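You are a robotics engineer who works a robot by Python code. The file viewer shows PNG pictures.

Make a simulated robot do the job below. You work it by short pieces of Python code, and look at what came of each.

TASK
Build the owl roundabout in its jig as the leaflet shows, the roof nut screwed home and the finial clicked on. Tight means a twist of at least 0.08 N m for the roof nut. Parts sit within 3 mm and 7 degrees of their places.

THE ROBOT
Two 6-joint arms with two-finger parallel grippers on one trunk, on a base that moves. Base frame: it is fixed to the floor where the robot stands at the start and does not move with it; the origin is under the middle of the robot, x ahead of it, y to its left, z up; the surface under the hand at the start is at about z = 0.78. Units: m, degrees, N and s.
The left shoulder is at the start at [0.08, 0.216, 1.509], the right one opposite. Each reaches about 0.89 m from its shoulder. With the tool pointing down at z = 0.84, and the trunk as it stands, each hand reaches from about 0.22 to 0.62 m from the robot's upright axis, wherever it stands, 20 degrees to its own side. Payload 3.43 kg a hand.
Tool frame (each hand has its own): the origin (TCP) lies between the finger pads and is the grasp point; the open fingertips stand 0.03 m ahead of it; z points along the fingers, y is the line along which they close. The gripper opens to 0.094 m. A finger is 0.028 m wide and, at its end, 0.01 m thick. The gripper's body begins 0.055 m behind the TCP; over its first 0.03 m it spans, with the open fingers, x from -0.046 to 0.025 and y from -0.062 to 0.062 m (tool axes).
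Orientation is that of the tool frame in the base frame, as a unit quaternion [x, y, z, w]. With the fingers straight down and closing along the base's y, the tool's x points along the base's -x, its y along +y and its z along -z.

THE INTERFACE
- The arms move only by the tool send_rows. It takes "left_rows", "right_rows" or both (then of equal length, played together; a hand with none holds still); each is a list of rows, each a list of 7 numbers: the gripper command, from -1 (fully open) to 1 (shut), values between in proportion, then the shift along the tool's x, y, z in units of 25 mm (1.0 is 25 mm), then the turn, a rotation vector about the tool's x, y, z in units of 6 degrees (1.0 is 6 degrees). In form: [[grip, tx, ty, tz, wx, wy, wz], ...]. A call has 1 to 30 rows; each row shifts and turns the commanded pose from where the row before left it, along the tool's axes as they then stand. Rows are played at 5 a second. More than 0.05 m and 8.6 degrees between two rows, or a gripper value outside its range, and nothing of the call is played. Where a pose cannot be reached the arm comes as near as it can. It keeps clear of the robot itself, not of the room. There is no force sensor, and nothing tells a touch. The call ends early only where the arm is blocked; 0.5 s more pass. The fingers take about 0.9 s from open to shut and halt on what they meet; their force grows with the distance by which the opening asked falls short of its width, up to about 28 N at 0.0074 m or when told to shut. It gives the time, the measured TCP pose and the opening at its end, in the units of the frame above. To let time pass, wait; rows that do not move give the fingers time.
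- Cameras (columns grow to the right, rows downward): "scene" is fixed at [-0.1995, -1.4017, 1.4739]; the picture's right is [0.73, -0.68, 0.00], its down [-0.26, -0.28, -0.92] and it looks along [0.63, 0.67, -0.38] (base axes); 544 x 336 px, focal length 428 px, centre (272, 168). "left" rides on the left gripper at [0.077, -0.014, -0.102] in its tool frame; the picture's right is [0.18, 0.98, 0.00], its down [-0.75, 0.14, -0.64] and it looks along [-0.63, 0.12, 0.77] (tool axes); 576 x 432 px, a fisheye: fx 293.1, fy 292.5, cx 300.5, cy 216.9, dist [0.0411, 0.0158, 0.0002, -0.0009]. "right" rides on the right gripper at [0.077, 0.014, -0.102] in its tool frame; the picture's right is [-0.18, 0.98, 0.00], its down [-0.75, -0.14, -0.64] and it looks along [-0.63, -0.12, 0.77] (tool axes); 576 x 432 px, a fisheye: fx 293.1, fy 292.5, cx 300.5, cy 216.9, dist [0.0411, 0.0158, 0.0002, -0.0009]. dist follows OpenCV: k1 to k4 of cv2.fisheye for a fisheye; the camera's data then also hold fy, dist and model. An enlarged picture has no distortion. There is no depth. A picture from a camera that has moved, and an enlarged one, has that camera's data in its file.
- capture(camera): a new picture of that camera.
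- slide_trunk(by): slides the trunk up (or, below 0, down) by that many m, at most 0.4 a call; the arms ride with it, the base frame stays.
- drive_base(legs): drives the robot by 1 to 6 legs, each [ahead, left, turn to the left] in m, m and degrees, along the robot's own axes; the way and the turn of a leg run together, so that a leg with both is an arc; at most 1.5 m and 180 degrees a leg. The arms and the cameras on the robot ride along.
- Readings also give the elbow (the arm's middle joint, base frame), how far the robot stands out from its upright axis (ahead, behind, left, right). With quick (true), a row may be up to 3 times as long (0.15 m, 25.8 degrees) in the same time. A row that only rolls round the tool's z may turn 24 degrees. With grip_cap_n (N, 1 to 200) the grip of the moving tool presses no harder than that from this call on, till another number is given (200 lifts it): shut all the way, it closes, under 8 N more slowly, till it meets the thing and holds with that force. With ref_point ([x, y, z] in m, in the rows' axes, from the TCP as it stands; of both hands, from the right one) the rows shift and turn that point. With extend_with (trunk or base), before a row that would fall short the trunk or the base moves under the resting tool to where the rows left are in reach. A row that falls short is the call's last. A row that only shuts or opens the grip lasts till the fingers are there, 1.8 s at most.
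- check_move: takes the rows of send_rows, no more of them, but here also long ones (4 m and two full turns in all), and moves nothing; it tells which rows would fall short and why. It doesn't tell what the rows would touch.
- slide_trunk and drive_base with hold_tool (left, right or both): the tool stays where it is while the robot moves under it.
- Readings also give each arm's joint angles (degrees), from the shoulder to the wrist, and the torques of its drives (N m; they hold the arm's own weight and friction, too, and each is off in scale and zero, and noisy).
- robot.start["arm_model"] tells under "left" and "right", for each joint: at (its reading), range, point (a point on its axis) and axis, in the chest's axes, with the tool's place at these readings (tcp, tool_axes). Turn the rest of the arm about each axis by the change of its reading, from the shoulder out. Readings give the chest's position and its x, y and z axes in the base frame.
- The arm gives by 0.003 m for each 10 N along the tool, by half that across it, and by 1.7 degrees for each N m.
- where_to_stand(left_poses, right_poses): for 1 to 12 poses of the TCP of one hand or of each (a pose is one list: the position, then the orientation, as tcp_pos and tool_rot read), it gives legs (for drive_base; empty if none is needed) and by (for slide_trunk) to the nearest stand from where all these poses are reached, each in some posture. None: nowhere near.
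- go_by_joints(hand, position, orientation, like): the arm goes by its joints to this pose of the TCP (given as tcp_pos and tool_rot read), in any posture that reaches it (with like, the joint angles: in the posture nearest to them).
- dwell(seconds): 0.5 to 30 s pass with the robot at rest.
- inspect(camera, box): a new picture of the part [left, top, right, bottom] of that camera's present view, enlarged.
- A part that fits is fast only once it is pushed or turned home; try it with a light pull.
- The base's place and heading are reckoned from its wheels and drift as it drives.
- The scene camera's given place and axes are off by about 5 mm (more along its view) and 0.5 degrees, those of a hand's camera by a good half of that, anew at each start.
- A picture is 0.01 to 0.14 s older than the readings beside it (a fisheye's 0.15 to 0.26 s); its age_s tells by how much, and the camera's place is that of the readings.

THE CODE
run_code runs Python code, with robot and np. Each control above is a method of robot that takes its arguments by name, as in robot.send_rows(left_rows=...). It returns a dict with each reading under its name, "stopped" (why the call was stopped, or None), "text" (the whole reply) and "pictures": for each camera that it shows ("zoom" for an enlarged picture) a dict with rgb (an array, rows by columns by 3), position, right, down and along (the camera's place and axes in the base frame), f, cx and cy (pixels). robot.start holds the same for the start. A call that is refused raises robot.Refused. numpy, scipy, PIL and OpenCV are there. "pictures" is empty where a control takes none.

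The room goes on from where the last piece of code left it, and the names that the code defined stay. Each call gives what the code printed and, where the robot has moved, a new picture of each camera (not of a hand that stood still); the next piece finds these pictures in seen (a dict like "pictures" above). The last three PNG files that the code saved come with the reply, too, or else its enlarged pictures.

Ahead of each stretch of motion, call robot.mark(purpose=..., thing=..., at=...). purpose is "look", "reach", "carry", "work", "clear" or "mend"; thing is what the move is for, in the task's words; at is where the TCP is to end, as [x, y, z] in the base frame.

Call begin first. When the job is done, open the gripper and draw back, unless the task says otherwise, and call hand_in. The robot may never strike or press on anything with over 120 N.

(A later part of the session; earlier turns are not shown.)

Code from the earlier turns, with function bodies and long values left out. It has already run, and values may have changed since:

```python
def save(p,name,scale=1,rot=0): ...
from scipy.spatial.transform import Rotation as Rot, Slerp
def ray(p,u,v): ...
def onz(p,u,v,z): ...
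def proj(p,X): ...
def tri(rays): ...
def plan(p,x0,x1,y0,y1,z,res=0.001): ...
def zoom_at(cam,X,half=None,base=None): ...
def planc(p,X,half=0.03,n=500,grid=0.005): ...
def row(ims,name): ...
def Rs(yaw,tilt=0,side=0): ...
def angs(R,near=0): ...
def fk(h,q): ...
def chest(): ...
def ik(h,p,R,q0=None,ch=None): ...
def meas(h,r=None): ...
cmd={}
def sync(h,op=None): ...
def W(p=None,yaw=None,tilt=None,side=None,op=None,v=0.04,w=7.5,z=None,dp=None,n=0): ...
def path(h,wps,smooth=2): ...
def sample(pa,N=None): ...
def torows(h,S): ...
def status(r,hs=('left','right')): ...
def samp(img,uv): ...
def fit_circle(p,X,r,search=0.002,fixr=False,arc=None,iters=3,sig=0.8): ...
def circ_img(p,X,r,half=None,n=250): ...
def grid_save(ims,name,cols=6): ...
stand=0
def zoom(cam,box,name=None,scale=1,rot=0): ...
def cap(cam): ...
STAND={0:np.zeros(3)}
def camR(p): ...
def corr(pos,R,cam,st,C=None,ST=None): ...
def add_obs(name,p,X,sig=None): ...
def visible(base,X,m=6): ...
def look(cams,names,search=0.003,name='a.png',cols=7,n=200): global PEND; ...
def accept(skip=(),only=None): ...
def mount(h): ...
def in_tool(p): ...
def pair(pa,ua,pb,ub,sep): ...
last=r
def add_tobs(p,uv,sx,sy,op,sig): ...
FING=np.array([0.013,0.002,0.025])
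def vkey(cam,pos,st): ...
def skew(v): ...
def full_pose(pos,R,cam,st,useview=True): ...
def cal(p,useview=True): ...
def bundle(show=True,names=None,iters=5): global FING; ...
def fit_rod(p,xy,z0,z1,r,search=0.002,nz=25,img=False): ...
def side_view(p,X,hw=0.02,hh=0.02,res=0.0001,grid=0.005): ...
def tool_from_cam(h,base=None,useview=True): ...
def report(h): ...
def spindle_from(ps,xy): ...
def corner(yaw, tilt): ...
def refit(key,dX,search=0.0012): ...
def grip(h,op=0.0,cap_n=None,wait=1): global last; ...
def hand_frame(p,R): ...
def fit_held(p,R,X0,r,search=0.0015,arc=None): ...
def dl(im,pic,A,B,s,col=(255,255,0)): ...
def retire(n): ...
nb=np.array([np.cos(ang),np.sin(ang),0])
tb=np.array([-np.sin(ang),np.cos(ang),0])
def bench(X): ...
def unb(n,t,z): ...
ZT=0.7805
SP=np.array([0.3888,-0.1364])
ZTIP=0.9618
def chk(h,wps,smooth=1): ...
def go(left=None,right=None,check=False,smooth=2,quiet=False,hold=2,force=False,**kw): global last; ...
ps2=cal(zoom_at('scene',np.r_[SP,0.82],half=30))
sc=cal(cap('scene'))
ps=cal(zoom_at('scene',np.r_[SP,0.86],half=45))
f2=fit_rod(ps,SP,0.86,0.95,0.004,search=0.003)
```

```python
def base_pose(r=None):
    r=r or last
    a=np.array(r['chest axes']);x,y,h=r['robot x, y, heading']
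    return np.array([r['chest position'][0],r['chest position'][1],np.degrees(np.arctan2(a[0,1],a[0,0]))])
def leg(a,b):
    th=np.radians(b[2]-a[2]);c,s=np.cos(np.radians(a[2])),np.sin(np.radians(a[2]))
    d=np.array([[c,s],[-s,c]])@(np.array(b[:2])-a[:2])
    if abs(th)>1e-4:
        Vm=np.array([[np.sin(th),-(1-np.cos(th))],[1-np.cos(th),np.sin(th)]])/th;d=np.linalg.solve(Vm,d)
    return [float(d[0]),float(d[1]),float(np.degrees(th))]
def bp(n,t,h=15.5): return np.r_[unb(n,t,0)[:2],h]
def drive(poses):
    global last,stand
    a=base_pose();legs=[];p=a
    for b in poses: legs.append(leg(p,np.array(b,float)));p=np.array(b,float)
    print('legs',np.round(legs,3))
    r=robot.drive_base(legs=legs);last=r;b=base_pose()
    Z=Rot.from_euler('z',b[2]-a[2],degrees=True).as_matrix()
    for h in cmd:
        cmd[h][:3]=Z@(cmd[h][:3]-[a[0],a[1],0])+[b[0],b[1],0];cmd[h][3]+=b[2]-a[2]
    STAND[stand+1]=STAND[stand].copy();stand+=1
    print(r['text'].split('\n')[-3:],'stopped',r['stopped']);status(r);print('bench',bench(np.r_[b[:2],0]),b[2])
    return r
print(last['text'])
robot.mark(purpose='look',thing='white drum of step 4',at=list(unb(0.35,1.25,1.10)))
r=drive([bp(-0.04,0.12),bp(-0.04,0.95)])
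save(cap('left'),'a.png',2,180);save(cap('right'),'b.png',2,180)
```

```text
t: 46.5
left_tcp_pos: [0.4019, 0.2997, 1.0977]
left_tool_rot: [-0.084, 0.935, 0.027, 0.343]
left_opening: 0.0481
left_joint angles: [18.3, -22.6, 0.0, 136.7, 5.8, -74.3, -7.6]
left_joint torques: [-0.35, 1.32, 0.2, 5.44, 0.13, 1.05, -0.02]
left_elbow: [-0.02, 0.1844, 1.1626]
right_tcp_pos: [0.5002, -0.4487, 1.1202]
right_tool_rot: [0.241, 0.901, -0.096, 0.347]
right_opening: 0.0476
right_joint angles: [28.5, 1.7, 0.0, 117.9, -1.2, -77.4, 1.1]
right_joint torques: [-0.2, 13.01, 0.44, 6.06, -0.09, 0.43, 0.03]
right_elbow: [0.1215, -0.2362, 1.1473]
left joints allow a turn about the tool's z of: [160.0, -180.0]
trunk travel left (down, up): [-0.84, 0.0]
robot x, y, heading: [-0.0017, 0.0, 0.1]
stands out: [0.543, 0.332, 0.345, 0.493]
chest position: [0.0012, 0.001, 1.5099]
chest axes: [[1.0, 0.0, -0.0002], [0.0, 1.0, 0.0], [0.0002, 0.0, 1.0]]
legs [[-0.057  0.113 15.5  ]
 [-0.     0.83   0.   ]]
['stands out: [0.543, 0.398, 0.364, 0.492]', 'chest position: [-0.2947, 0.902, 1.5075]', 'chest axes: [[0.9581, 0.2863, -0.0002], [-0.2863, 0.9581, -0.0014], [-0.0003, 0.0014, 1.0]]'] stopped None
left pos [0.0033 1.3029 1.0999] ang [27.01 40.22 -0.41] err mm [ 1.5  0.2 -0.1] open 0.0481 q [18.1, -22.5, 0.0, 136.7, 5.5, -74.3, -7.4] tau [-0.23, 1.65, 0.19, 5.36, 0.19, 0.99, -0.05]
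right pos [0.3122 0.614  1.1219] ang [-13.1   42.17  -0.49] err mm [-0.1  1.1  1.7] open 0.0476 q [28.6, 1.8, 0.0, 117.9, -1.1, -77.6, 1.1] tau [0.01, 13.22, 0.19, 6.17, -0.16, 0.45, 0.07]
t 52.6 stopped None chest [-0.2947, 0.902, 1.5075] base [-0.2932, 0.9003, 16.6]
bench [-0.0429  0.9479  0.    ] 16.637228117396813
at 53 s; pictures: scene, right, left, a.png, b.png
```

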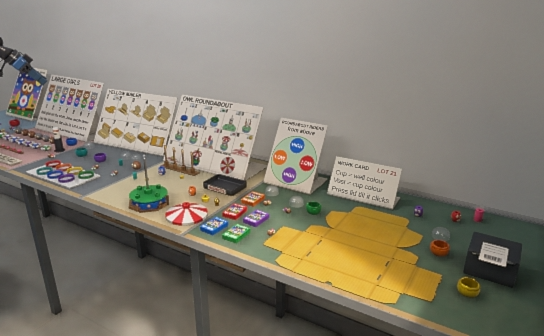

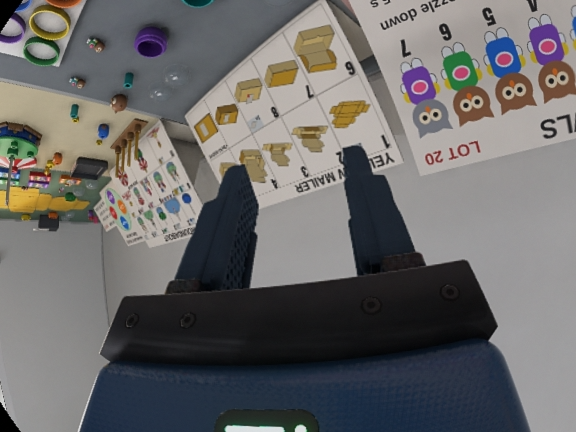

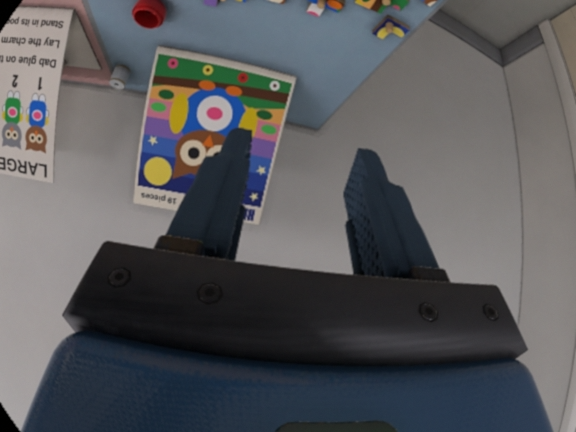

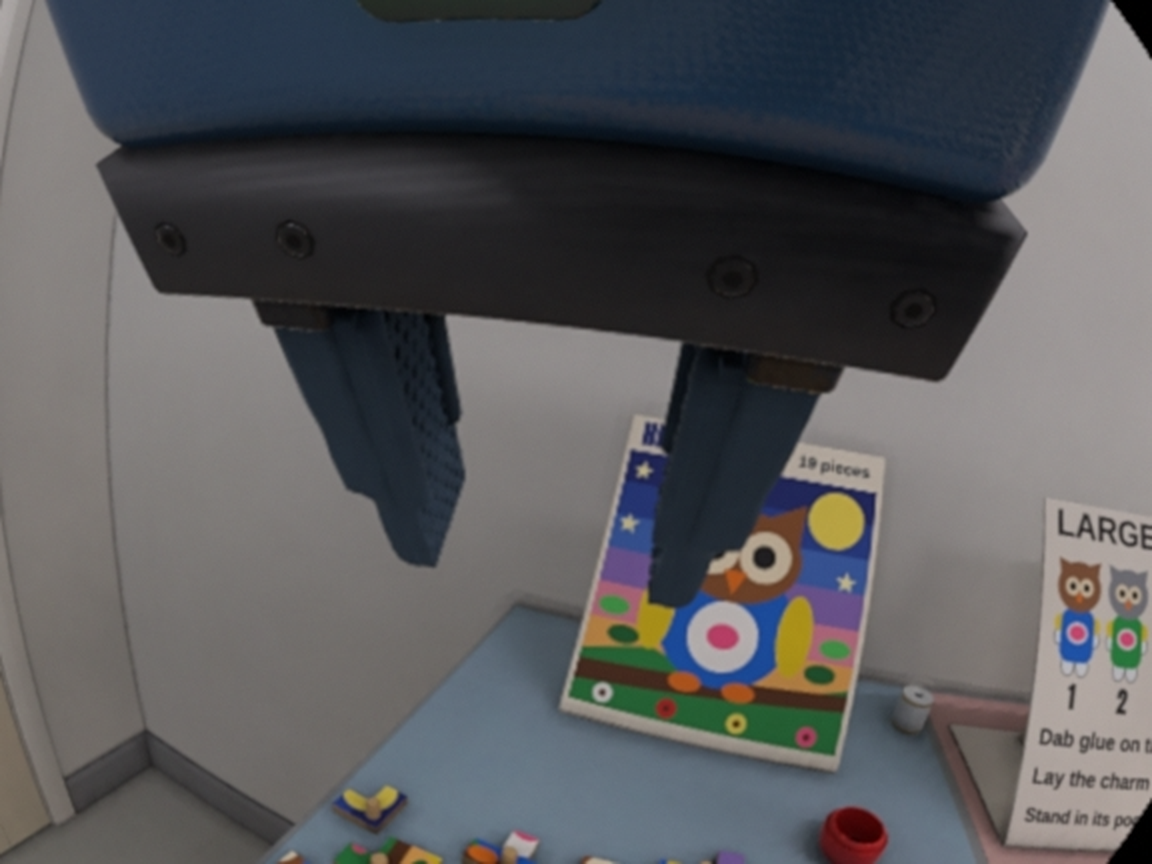

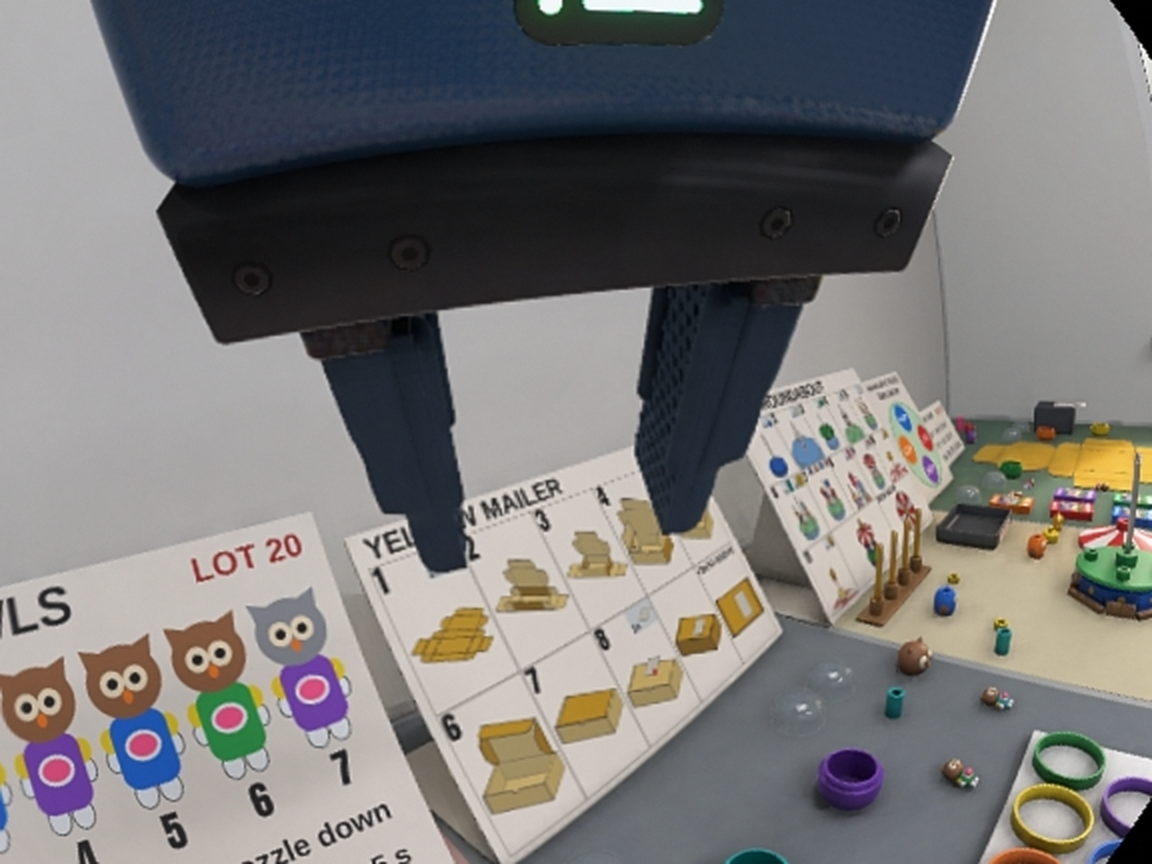

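```python
r=robot.dwell(seconds=0.5);last=r
look(['right'],['t2','t1','y2','y1'],search=0.008,name='c.png')
D1=zoom('left',[90,48,150,108],'a.png',1.6,180)
D2=zoom('left',[20,0,190,215],'b.png',2,180)
```

```text
t2 right d mm [ 6.3  -3.54] r 7.77 e 0.07
t1 right d mm [1.81 0.6 ] r 8.08 e 0.05
y2 right d mm [1.77 1.43] r 8.03 e 0.06
y1 right d mm [2.26 0.18] r 8.01 e 0.03
at 53 s; pictures: scene, c.png, a.png, b.png
```

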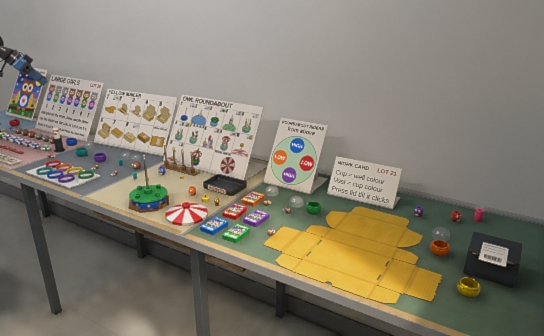

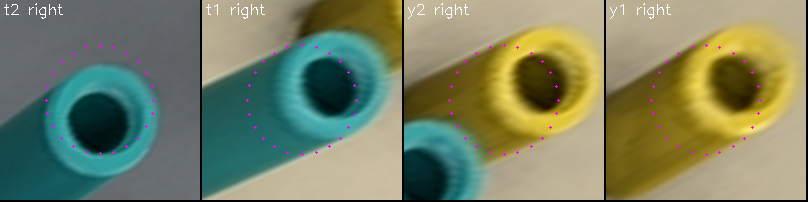

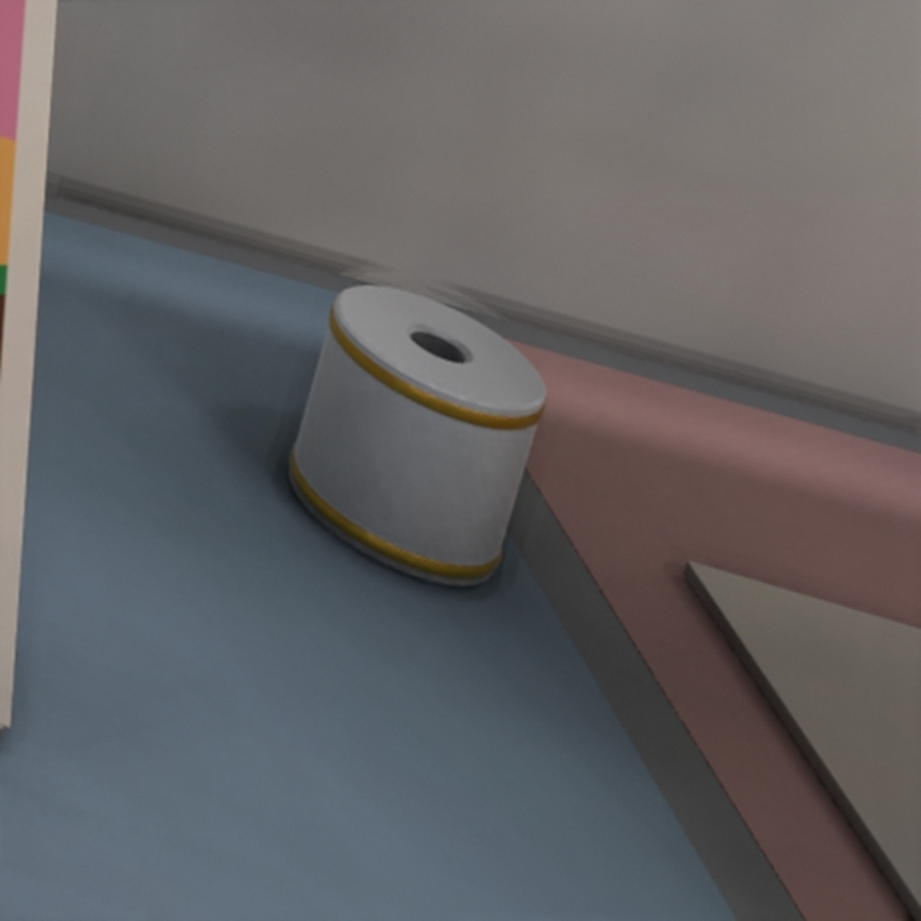

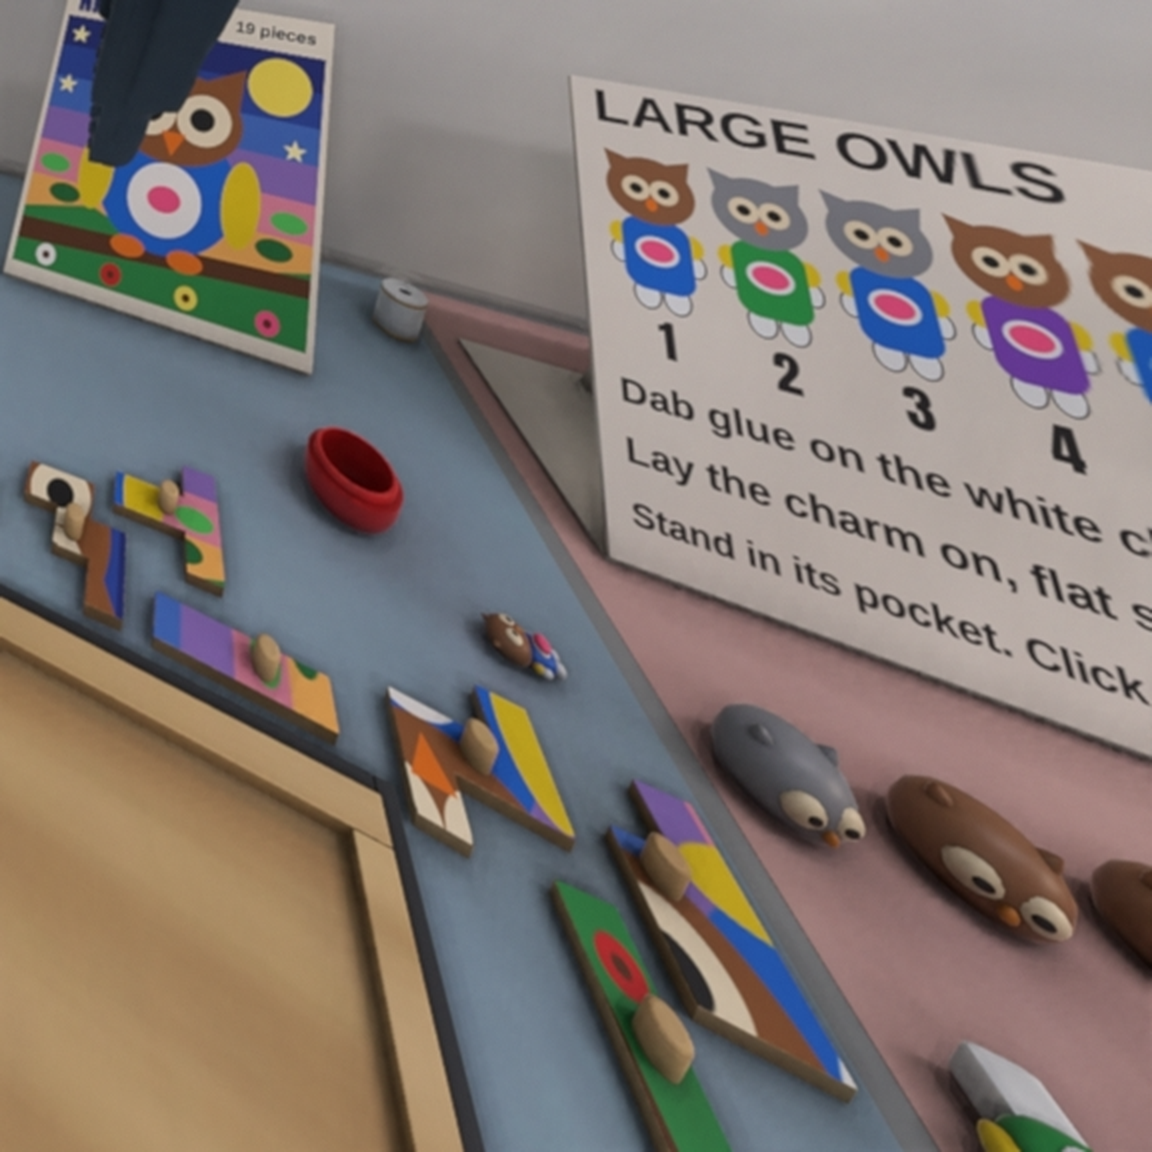

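```python
def px(p,u,v,s,rot=True):
    H,Wd=p['rgb'].shape[:2]
    return ((Wd*s-u)/s,(H*s-v)/s) if rot else (u/s,v/s)
d1=cal(D1);d2=cal(D2)
P={n:onz(d2,*px(d2,u,v,2),ZT) for n,(u,v) in dict(puzR=(310,375),puzL=(4,272),badgeL=(607,560),badgeR=(1150,762),plate=(458,340),wall=(500,310),cup=(357,500),head=(785,790)).items()}
for n,X in P.items(): print(n,bench(X))
for n,(u,v),b in (('puzTop',(336,24),'puzR'),('badgeTop',(571,75),'badgeL')):
    o,d=ray(d2,*px(d2,u,v,2));t=P[b]@tb;print(n,bench(o+d*(t-o@tb)/(d@tb)))
Xb=onz(d1,*px(d1,395,520,1.6),ZT);print(bench(Xb))
row([planc(d1,Xb,0.045,600,0.005),side_view(d1,Xb+[0,0,0.02],0.03,0.035,0.00012)],'a.png')
```

```text
puzR [0.6925 1.0654 0.7805]
puzL [0.689  1.3265 0.7805]
badgeL [0.6229 0.9185 0.7805]
badgeR [0.626  0.7108 0.7805]
plate [0.8032 0.9228 0.7805]
wall [0.8773 0.8587 0.7805]
cup [0.5957 1.057  0.7805]
head [0.5361 0.9061 0.7805]
puzTop [0.8464 1.0654 1.0446]
badgeTop [0.7769 0.9185 1.044 ]
[0.7899 0.976  0.7805]
at 53 s; pictures: a.png
```

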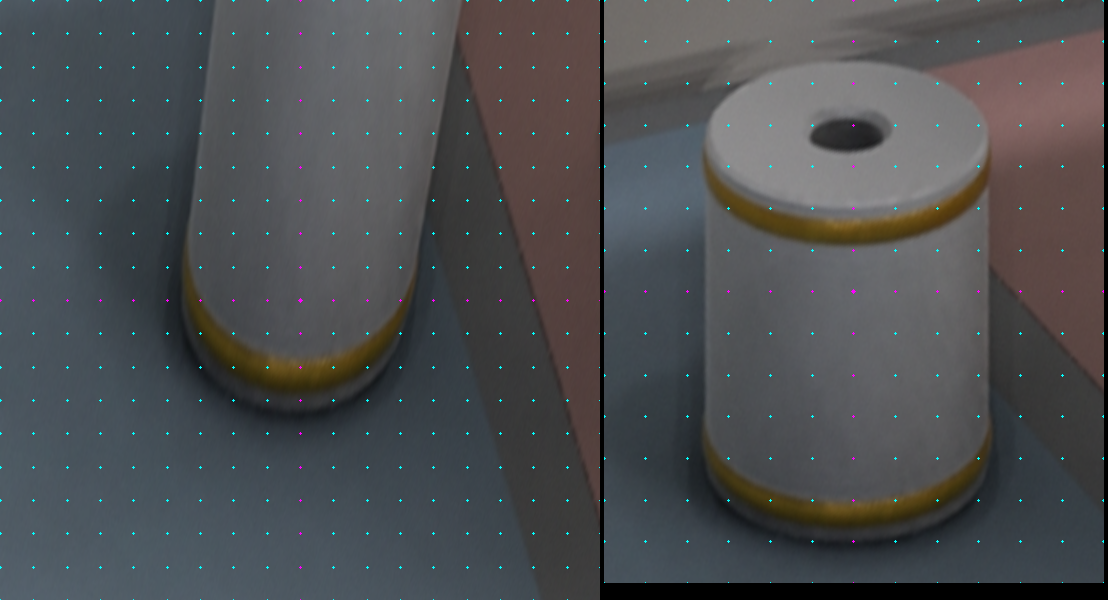

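```python
q=in_tool(cap('left'))
for u,v in [(105,242),(65,315),(497,286),(527,349),(70,336),(517,363)]:
    o,d=ray(q,u,v);print((o+d*(0.024-o[0])/d[0]).round(4))
DR=np.r_[Xb[:2]+0.001*tb[:2],ZT+0.04]
yw=15.5-8
gD=np.r_[DR[:2],ZT+0.012]-corner(yw,38)
c,C=chest();ch=(c+0.11*nb+[0,0,-0.14],C)
q0=None
for dn,dz in ((-0.19,0.08),(-0.08,0.025),(0,0),(0,0.02)):
    P_=gD+dn*np.array([np.cos(np.radians(yw)),np.sin(np.radians(yw)),0])+[0,0,dz];q0,e,el=ik('left',P_,Rs(yw,38),q0,ch);print(bench(P_),q0,e,bench(el))
print(robot.where_to_stand(left_poses=[list(gD)+list(Rot.from_matrix(Rs(yw,38)).as_quat())])['text'])
```

```text
[ 0.024  -0.0469 -0.0569]
[ 0.024  -0.0467 -0.075 ]
[ 0.024   0.0465 -0.0568]
[ 0.024   0.0465 -0.0752]
[ 0.024  -0.0438 -0.0785]
[ 0.024   0.0412 -0.0782]
[0.5946 1.0045 0.9038] [-24.4   0.7   0.  106.5  -9.9 -70.5  15.5] 0.0 [0.1809 1.1463 1.007 ]
[0.7035 0.9892 0.8488] [-20.8  17.4   0.   75.   -8.7 -55.3  14.3] 0.0 [0.2779 1.1143 1.034 ]
[0.7827 0.978  0.8238] [-19.1  35.6   0.   40.9  -9.7 -39.3  15.4] 0.0 [0.3723 1.0881 1.096 ]
[0.7827 0.978  0.8438] [-19.1  33.8   0.   47.8  -8.8 -44.4  14.2] 0.0 [0.3639 1.0914 1.088 ]
legs: [[0.15, -0.075, 0.0]]
by: -0.3
at 53 s; pictures: scene
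```

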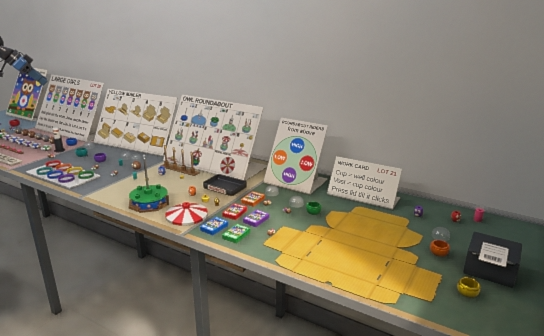

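```python
def trunk(by):
    global last
    z0=last['chest position'][2];r=robot.slide_trunk(by=by);last=r
    for h in cmd: cmd[h][2]+=by
    print('trunk moved',r['chest position'][2]-z0,r['stopped']);return r
robot.mark(purpose='reach',thing='white drum',at=list(gD))
b=bench(np.r_[base_pose()[:2],0])
r=drive([np.r_[unb(b[0]+0.11,b[1],0)[:2],base_pose()[2]]])
trunk(-0.14)
fw=np.array([np.cos(np.radians(yw)),np.sin(np.radians(yw)),0])
r=go(left=[W(gD-0.17*fw+[0,0,0.07],yaw=yw,tilt=38,op=0.054)],smooth=3)
save(cap('left'),'a.png',2,180)
```

```text
legs [[ 0.11  -0.002  0.   ]]
['stands out: [0.544, 0.409, 0.364, 0.493]', 'chest position: [-0.1866, 0.9288, 1.509]', 'chest axes: [[0.9584, 0.2854, -0.0015], [-0.2854, 0.9584, -0.0001], [0.0014, 0.0005, 1.0]]'] stopped None
left pos [0.1103 1.331  1.0991] ang [26.96 40.08 -0.36] err mm [ 1.2 -0.4 -0.9] open 0.0481 q [18.1, -22.5, 0.0, 136.7, 5.5, -74.3, -7.4] tau [-0.42, 1.74, 0.12, 5.46, 0.11, 0.91, -0.05]
right pos [0.4191 0.6413 1.1206] ang [-13.01  42.05  -0.42] err mm [ 0.2 -0.   0.4] open 0.0476 q [28.6, 1.8, 0.0, 117.9, -1.1, -77.6, 1.1] tau [-0.02, 12.92, 0.07, 5.51, -0.23, 0.34, -0.01]
t 55.2 stopped None chest [-0.1866, 0.9288, 1.509] base [-0.1908, 0.9257, 16.4]
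bench [0.0684 0.9449 0.    ] 16.58289887124553
trunk moved -0.1398999999999999 None
left pos [0.3245 1.1293 0.893 ] ang [ 8.06 38.39 -0.14] err mm [ 0.2 -0.2 -0.8] open 0.0542 q [-23.6, 3.5, 0.0, 101.4, -9.8, -67.5, 15.6] tau [-0.28, 7.57, 0.02, 5.39, -0.23, 1.01, -0.05]
t 61.0 stopped None chest [-0.1895, 0.929, 1.369] base [-0.1909, 0.9257, 16.4]
at 61 s; pictures: scene, right, left, a.png
```

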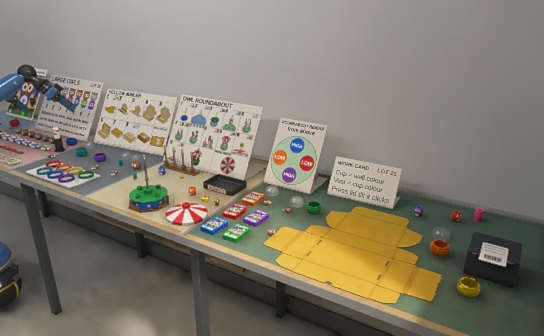

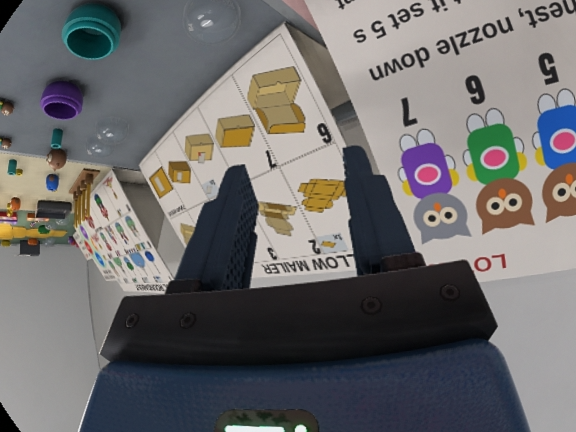

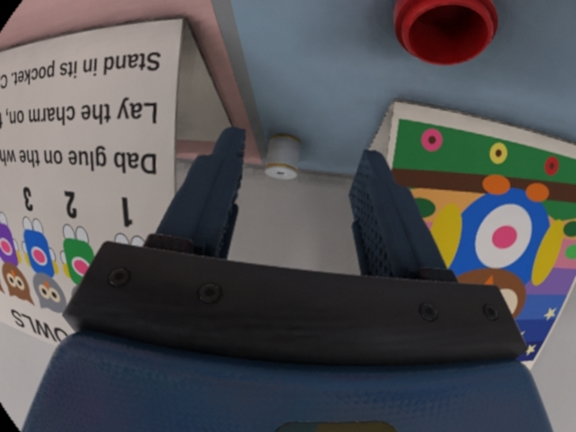

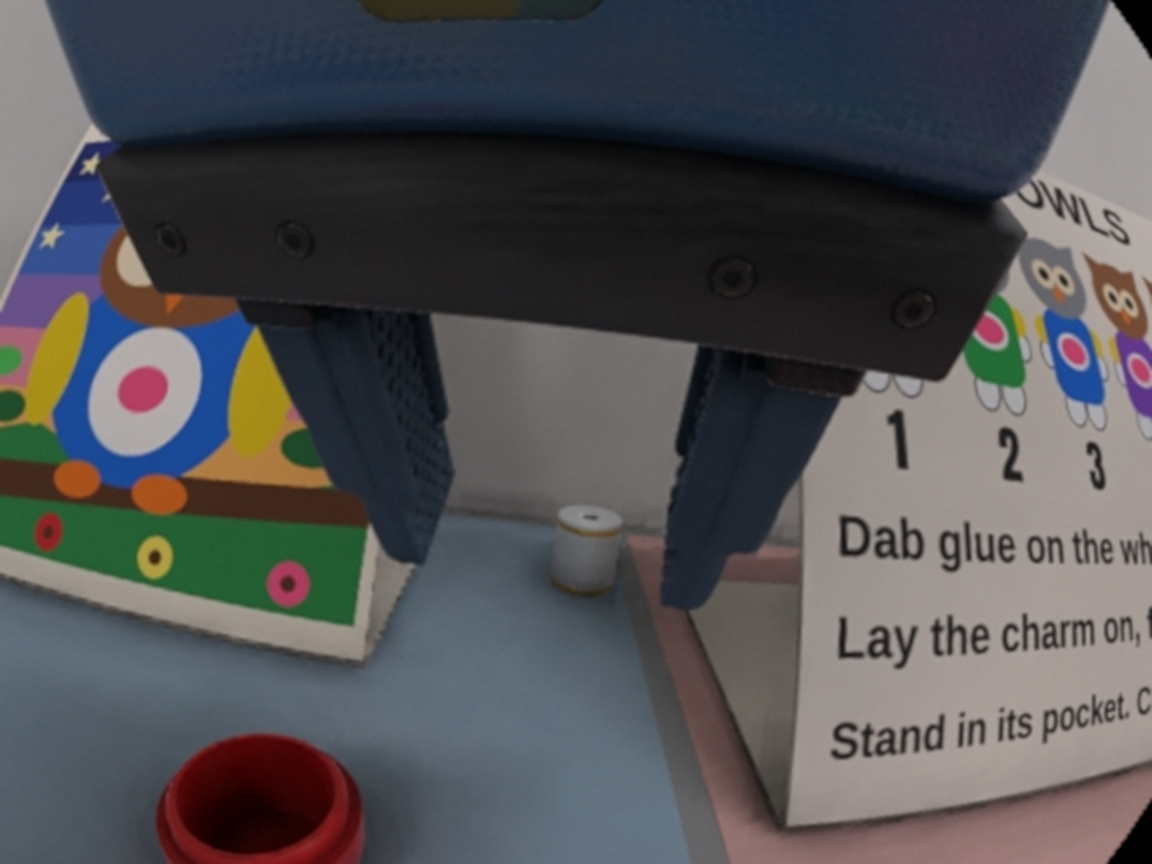

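```python
b=cal(cap('left'))
for n,(u,v) in dict(puzR=(364,661),badgeL=(785,829)).items(): print(n,bench(onz(b,576-u/2,432-v/2,ZT)))
d3=cal(zoom('left',[252,125,312,185]))
Xt=onz(b,281,173,ZT+0.04)
X1,r1,e1=fit_circle(d3,Xt,0.0165,0.004,fixr=True,iters=2);X1,r1,e1=fit_circle(d3,X1,0.0165,0.0012);print(bench(X1),r1,e1)
X2,r2,e2=fit_circle(d1,DR,0.0165,0.003,fixr=True,iters=2);X2,r2,e2=fit_circle(d1,X2,0.0165,0.0012);print(bench(X2),r2,e2)
u=lambda p,X:(p['position'],(X-p['position'])/np.linalg.norm(X-p['position']))
T,e=tri([u(d3,X1),u(d1,X2)]);print(bench(T),e)
row([circ_img(d3,X1,r1,n=500),side_view(d3,np.r_[X1[:2],ZT+0.02],0.03,0.03,0.00012)],'a.png')
```

```text
puzR [0.6946 1.0646 0.7805]
badgeL [0.6236 0.9144 0.7805]
[0.784  0.9747 0.8205] 0.016665970688949608 0.03328860291049524
[0.7885 0.9775 0.8205] 0.016976615933706984 0.0672499568170841
[0.7977 0.9734 0.8154] [np.float64(5.468153981362742e-05), np.float64(5.468153981359488e-05)]
at 61 s; pictures: a.png
```

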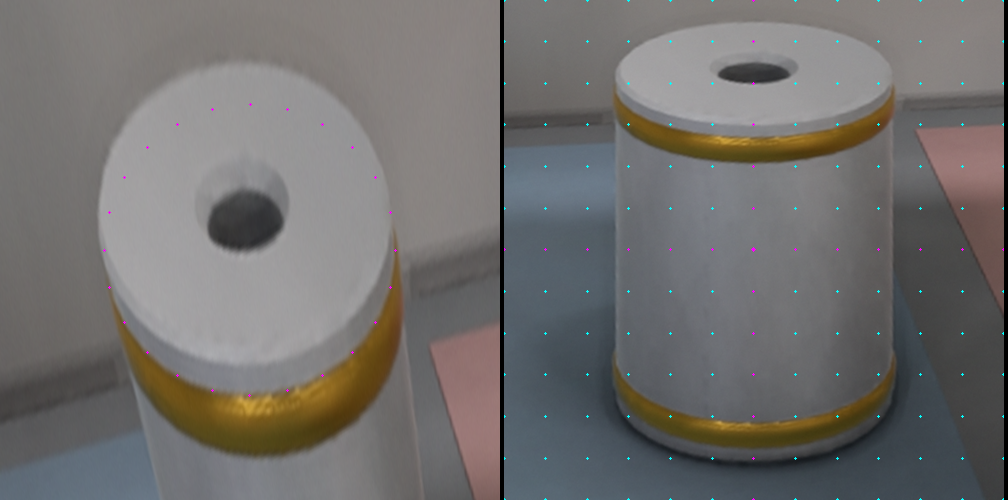

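```python
DR=unb(0.7895,0.9742,ZT+0.04)
gD=np.r_[DR[:2],ZT+0.012]-corner(yw,38)
r=go(left=[W(gD-0.05*fw+[0,0,0.012],v=0.03),W(gD,v=0.015)],smooth=3)
b=cal(cap('left'));d4=cal(zoom_at('left',DR-[0,0,0.015],half=60,base=b))
X1,r1,e1=fit_circle(d4,DR,0.0163,0.005,fixr=True,iters=2);X1,r1,e1=fit_circle(d4,X1,0.0163,0.0008);print(bench(X1),r1,e1)
p,R=tool_from_cam('left');print('in tool',R.T@(X1-p),'corner',bench(p+R@[FING[0],0,FING[2]]))
row([circ_img(d4,X1,r1,n=500),side_view(d4,np.r_[DR[:2],ZT+0.02],0.03,0.03,0.00012)],'a.png')
```

```text
left pos [0.4941 1.1494 0.8249] ang [ 8.06 38.39 -0.14] err mm [0.8 0.6 1.1] open 0.0542 q [-19.3, 35.8, 0.0, 40.7, -10.3, -38.9, 16.4] tau [-0.13, 13.16, 0.16, 5.53, -0.01, 0.8, -0.1]
t 63.5 stopped None chest [-0.1895, 0.929, 1.369] base [-0.191, 0.9257, 16.4]
[0.7877 0.974  0.8205] 0.015990079870136228 0.05242030671999308
in tool [-0.0008 -0.0008  0.0054] corner [0.7913 0.9742 0.793 ]
at 64 s; pictures: scene, left, a.png
```

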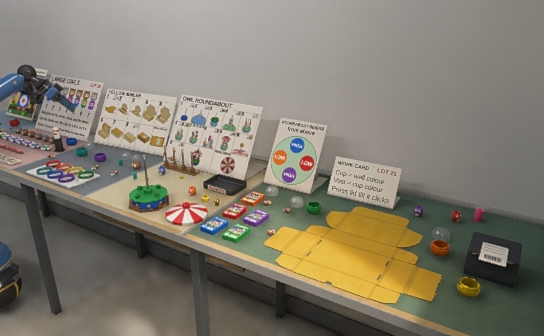

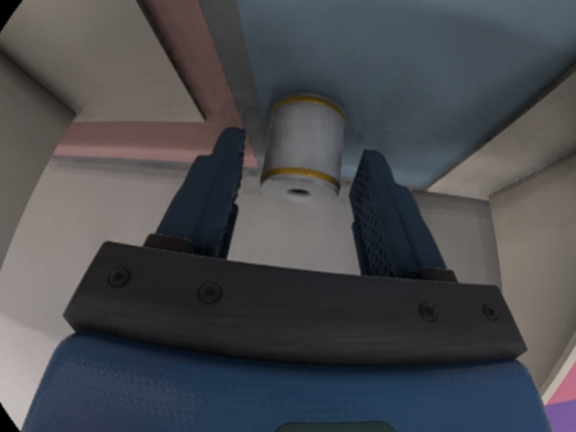

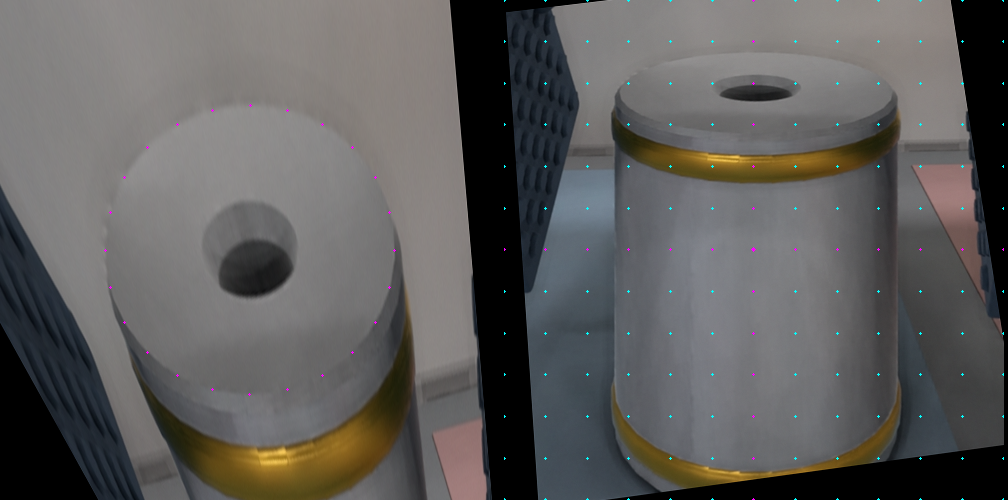

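```python
grip('left',0.0,20)
RH=tool_from_cam('left')[1];yawH=cmd['left'][3]
X0=X1-tool_from_cam('left')[0]
pd_=cal(zoom_at('left',DR-[0,0,0.012],half=60))
X,rr,e,q=fit_held(pd_,RH,X0,0.016,0.002);print(X,RH.T@X,rr,e);HX=X.copy()
im0=side_view(q,X-[0,0,0.02],0.03,0.03,0.00012)
robot.mark(purpose='carry',thing='white drum to the spindle',at=list(np.r_[SP,0.88]))
r=go(left=[W(dp=[0,0,0.02],v=0.012),W(gD-0.17*fw+[0,0,0.07],v=0.03),W(unb(0.47,1.05,1.02),yaw=-5)],smooth=3)
pd_=zoom('left',[242,90,362,210])
X,rr,e,q=fit_held(pd_,RH,HX,0.016,0.002);print(X,RH.T@X,rr,e)
row([im0,side_view(q,HX-[0,0,0.02],0.03,0.03,0.00012)],'a.png')
```

```text
left opening 0.0332 t 66.3 None
[ 0.0047  0.0002 -0.0038] [-0.0013 -0.0005  0.0059] 0.016022653193756287 0.0426189374683355
left pos [0.1733 1.1394 1.0215] ang [-4.89 38.1   0.11] err mm [1.  2.  1.5] open 0.0332 q [-18.9, -13.0, 0.0, 142.9, 1.6, -91.8, -2.1] tau [-0.29, 3.53, 0.05, 4.8, -0.01, 1.03, 0.02]
t 69.8 stopped None chest [-0.1894, 0.9289, 1.369] base [-0.1909, 0.9257, 16.4]
[ 0.0047  0.0002 -0.0038] [-0.0013 -0.0004  0.0059] 0.015968448426893326 0.033811471762845866
at 70 s; pictures: scene, left, a.png
```

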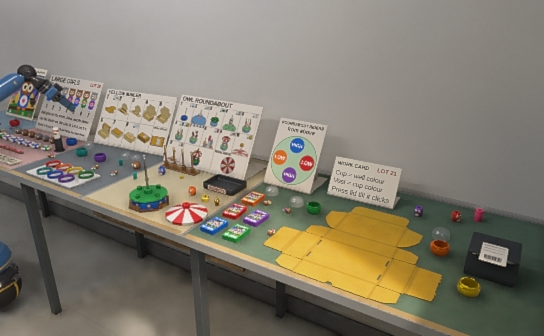

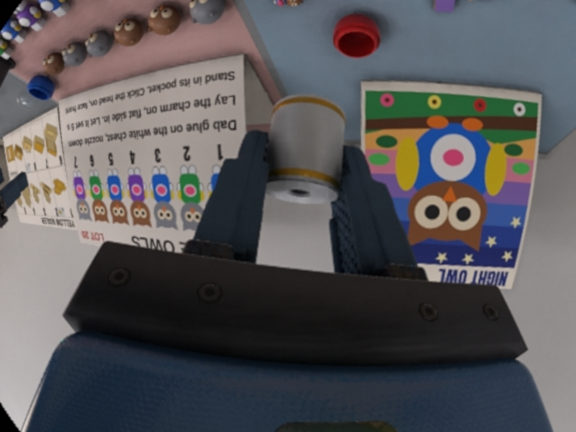

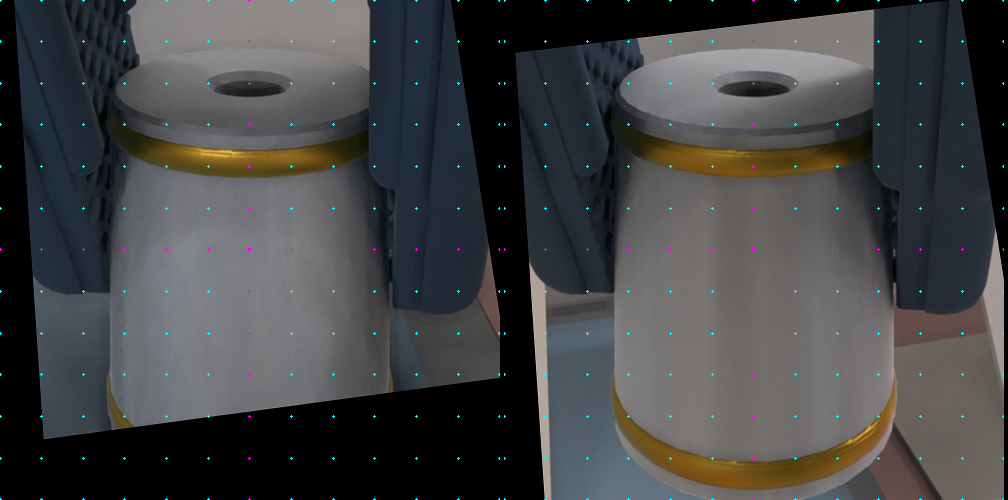

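```python
def emu(h,poses,n,t,ztrunk,hd=15.5,show=True):
    """poses: list of (world xyz, yaw, tilt) for a robot standing at bench (n,t) with chest height ztrunk"""
    a=base_pose();b=bp(n,t,hd);Z=Rot.from_euler('z',a[2]-b[2],degrees=True).as_matrix()
    S=[np.r_[Z@(np.array(p)-[b[0],b[1],0])+[a[0],a[1],last['chest position'][2]-ztrunk],y+a[2]-b[2],tl,0,cmd[h][6]] for p,y,tl in poses]
    tx=robot.check_move(**{h+'_rows':torows(h,S)})['text']
    if show: print(tx[:170])
    return tx
for n_,t_ in ((-0.03,-0.09),(-0.03,-0.13)):
    for y in (-15,-25,-35,-45):
        print(n_,t_,y,end=' ');emu('left',[(np.r_[SP,z],y,38) for z in (1.03,0.98,0.93,0.88)],n_,t_,1.409)
for y in (-25,):
    for tl in (0,10,15):
        print('vertical',tl,end=' ');emu('left',[(unb(0.338+dn,-0.235+dt,z),y,tl) for dn,dt in ((0.046,0),(0,0.046),(-0.046,0),(0,-0.046)) for z in (0.975,0.86)],-0.03,-0.11,1.409)
```

```text
-0.03 -0.09 -15 left hand would fall short: row 1, 2, 3 (row 1: the arm would meet the robot's body; short by 0.021 m and 1.0 degrees; another posture of the arm reaches the last pose; w
-0.03 -0.09 -25 every row is in reach
-0.03 -0.09 -35 every row is in reach
-0.03 -0.09 -45 every row is in reach
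-0.03 -0.13 -15 every row is in reach
-0.03 -0.13 -25 every row is in reach
-0.03 -0.13 -35 every row is in reach
-0.03 -0.13 -45 every row is in reach
vertical 0 left hand would fall short: row 3, 5 (row 3: joint 5 at its end (1 is at the shoulder); short by 0.013 m and 0.0 degrees; another posture of the arm reaches the last pose
vertical 10 every row is in reach
vertical 15 every row is in reach
at 70 s; pictures: scene
```

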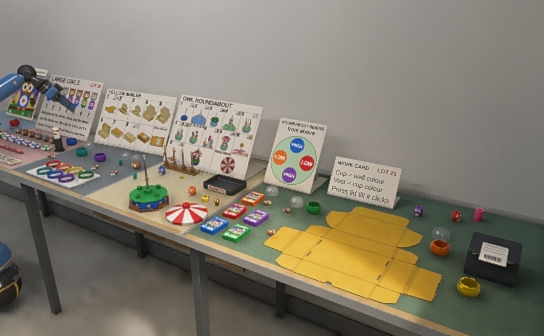

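```python
trunk(0.06)
r=drive([bp(-0.04,0.86),bp(-0.03,-0.11)])
r=robot.dwell(seconds=0.5);last=r
look(['left','right'],['t2','t1','y2','y1','nut','blue','orange'],search=0.006,name='a.png')
```

```text
trunk moved 0.0593999999999999 None
legs [[-0.106 -0.084 -1.083]
 [ 0.01  -0.97   0.   ]]
['stands out: [0.542, 0.401, 0.338, 0.492]', 'chest position: [0.0141, -0.1252, 1.4295]', 'chest axes: [[0.9598, 0.2805, 0.0002], [-0.2805, 0.9598, -0.001], [-0.0004, 0.0009, 1.0]]'] stopped None
left pos [0.3787 0.0811 1.0807] ang [-5.26 38.21  0.12] err mm [ 1.6 -1.3  0.7] open 0.0332 q [-18.9, -13.0, 0.0, 142.7, 1.6, -91.6, -2.0] tau [0.27, 2.99, 0.08, 5.03, 0.17, 1.11, -0.11]
right pos [ 0.6201 -0.4167  1.0412] ang [-13.44  42.15  -0.23] err mm [-1.  -1.7  1. ] open 0.0476 q [28.6, 1.8, 0.0, 117.8, -1.1, -77.6, 1.1] tau [-0.28, 11.83, 0.47, 5.85, -0.33, 0.4, -0.06]
t 78.5 stopped None chest [0.0141, -0.1252, 1.4295] base [0.0161, -0.1257, 16.4]
bench [-0.0199 -0.1244  0.    ] 16.290916840220522
t2 left d mm [ 3.11 -4.8 ] r 7.95 e 0.03
y1 left d mm [-0.05 -1.1 ] r 8.22 e 0.14
nut left d mm [ 4.12 -3.77] r 13.72 e 0.06
blue left d mm [0.59 4.41] r 4.59 e 0.09
orange left d mm [-0.78  3.38] r 4.63 e 0.08
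at 79 s; pictures: scene, right, left, a.png
```

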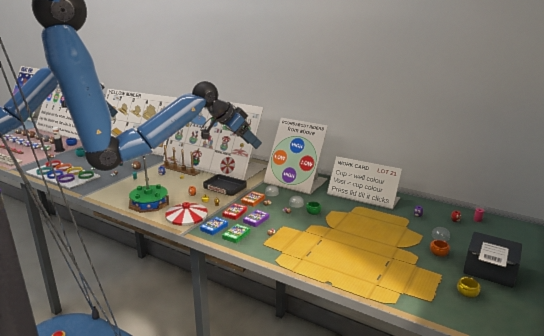

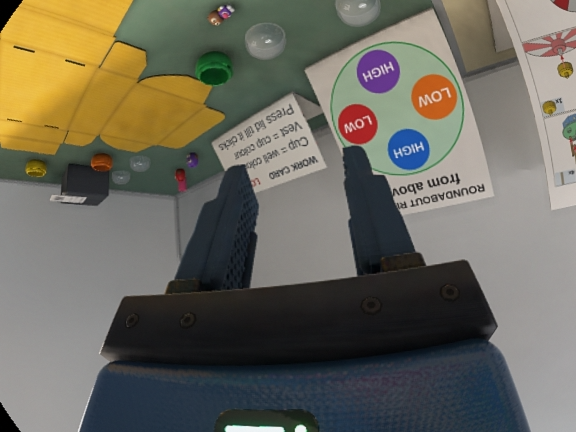

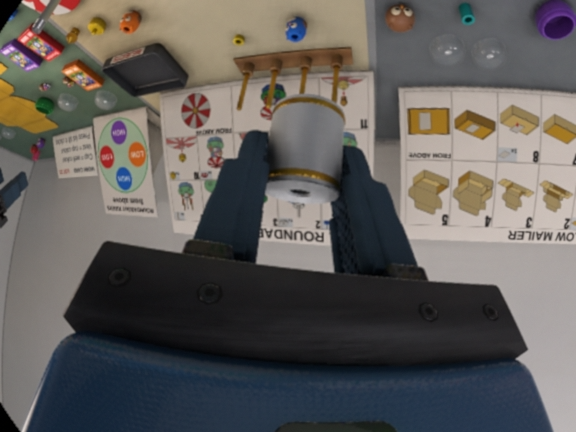

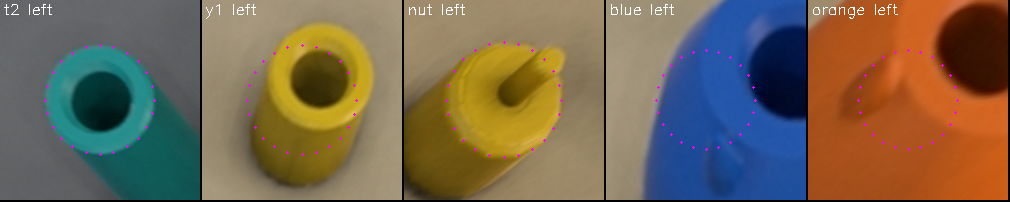

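```python
APPLIED=np.zeros(3)
def o2w(p,R=None,s=None):
    s=APPLIED if s is None else s
    Z=Rot.from_rotvec([0,0,s[2]]).as_matrix();q=Z@np.array(p)+[s[0],s[1],0]
    return q if R is None else (q,Z@R)
def restand():
    global APPLIED
    s=STAND[stand];Z0=Rot.from_rotvec([0,0,APPLIED[2]]).as_matrix()
    for h in cmd:
        cmd[h][:3]=o2w(Z0.T@(cmd[h][:3]-[APPLIED[0],APPLIED[1],0]),s=s);cmd[h][3]+=np.degrees(s[2]-APPLIED[2])
    APPLIED=s.copy()
def meas(h,r=None):
    r=r or last
    return o2w(np.array(r[h+'_tcp_pos']),Rot.from_quat(r[h+'_tool_rot']).as_matrix())
def chest(): return o2w(np.array(last['chest position']),np.array(last['chest axes']).T)
def base_pose(r=None):
    p,C=chest();return np.array([p[0],p[1],np.degrees(np.arctan2(C[1,0],C[0,0]))])
_bundle=bundle
def bundle(show=True,names=None,iters=5):
    _bundle(show,names,iters);restand()
accept(only=['t2','nut']);bundle(show=False)
look(['left'],['y1','blue','orange','s1','s2'],search=0.002,name='a.png');accept(skip=['s2']);bundle(names=['y1','s1'])
report('left');status(last)
```

```text
y1 left d mm [-0.2   0.24] r 7.95 e 0.02
blue left d mm [-0.35  0.39] r 4.42 e 0.03
orange left d mm [-0.02  0.23] r 4.41 e 0.05
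s1 left d mm [-0.13  0.2 ] r 8.96 e 0.03
s2 left d mm [-2.55 -0.13] r 8.88 e 0.04
scene [ 0.26  4.92 -3.53] [ 0.029 -0.194 -0.408]
left [-0.82  0.91 10.64] [-0.099  0.129  0.297]
right [ 1.74 -4.5   0.74] [ 0.112 -0.114 -0.041]
finger [0.0136 0.0018 0.0291] 0.45
stand 3 [-0.0041  0.0051 -0.0019]
view left [ 0.2673 -0.0929  1.0432] [ 0.34 -0.42  0.2 ] [-0.009 -0.019 -0.019]
view left [ 0.2618 -0.0956  1.0093] [-0.06 -0.05 -0.55] [-0.015  0.024  0.006]
view left [0.257  0.078  1.1125] [-0.    0.    0.42] [ 0.011 -0.015 -0.   ]
y1 [ 0.588  -0.0274  0.7893] s0.14 l0.03 r0.05 r0.04 r0.04 r0.10 r0.02 l0.00 l0.03
s1 [0.6057 0.1216 0.8044] l0.06 l0.01 r0.06 l0.03
rms 0.099
left cam-derived tcp [0.3771 0.0854 1.0795] [-5.37 38.07  0.02] minus cmd [ 4.  -1.4 -0.5] | with view [ 4.  -1.4 -0. ] [-5.38 38.09  0.03]
left pos [0.3758 0.0859 1.0799] ang [-5.41 38.09  0.25] err mm [ 2.6 -0.9 -0.1] open 0.0332 q [-18.9, -13.0, 0.0, 142.7, 1.5, -91.6, -2.0] tau [-0.18, 3.3, -0.01, 4.88, 0.14, 1.03, -0.06]
right pos [ 0.616  -0.4126  1.0401] ang [-13.66  42.19  -0.32] err mm [-0.2 -1.6 -0.1] open 0.0476 q [28.6, 1.8, 0.0, 117.8, -1.1, -77.6, 1.1] tau [-0.25, 12.41, 0.37, 5.78, -0.11, 0.42, 0.02]
t 79.0 stopped None chest [0.0156, -0.1265, 1.4285] base [0.0162, -0.1258, 16.4]
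at 79 s; pictures: a.png
```

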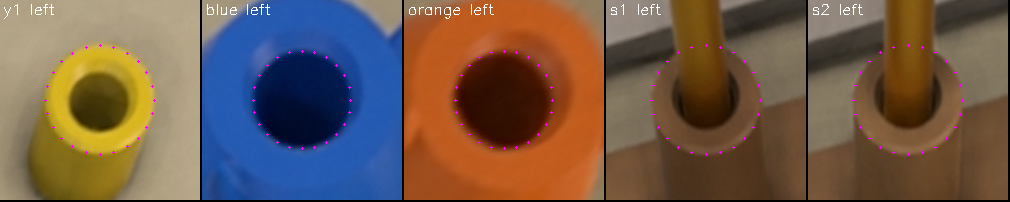

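```python
cmd['left'][:3]+=[0.0028,-0.001,0]
SP=np.array([0.3894,-0.1367])
def zrot(a): return Rot.from_euler('z',a,degrees=True).as_matrix()
HT=RH.T@HX   # drum top centre in the tool frame
yp=-28
tgt=np.r_[SP,ZTIP+0.04+0.009]-Rs(yp,38)@HT
robot.mark(purpose='carry',thing='white drum onto the spindle',at=list(np.r_[SP,0.88]))
r=go(left=[W(tgt+[-0.005,0.03,0.012],yaw=yp+2),W(tgt,yaw=yp,v=0.015)],smooth=3)
look(['left'],['y1','y2','t1','nut','blue','orange'],search=0.003,name='b.png')
mid=np.r_[SP,0.975]
V={c:cal(zoom_at(c,mid,half=25 if c=='scene' else 62)) for c in ['left','scene']}
row([side_view(V[c],mid,0.025,0.03,0.00008) for c in V],'a.png')
```

```text
left pos [ 0.3884 -0.1351  1.0156] ang [-27.69  38.19   0.13] err mm [ 3. -1.  1.] open 0.0332 q [-52.8, -4.4, 0.0, 121.6, -5.7, -79.4, 8.0] tau [-0.37, 5.27, 0.06, 5.55, -0.2, 1.07, -0.04]
t 81.5 stopped None chest [0.0158, -0.1267, 1.4285] base [0.0162, -0.1258, 16.4]
y1 left d mm [ 0.35 -0.44] r 7.99 e 0.02
nut left d mm [ 0.13 -1.32] r 13.69 e 0.07
blue left d mm [ 0.24 -0.05] r 4.38 e 0.04
orange left d mm [ 0.2  -1.04] r 4.49 e 0.03
at 82 s; pictures: scene, left, b.png, a.png
```

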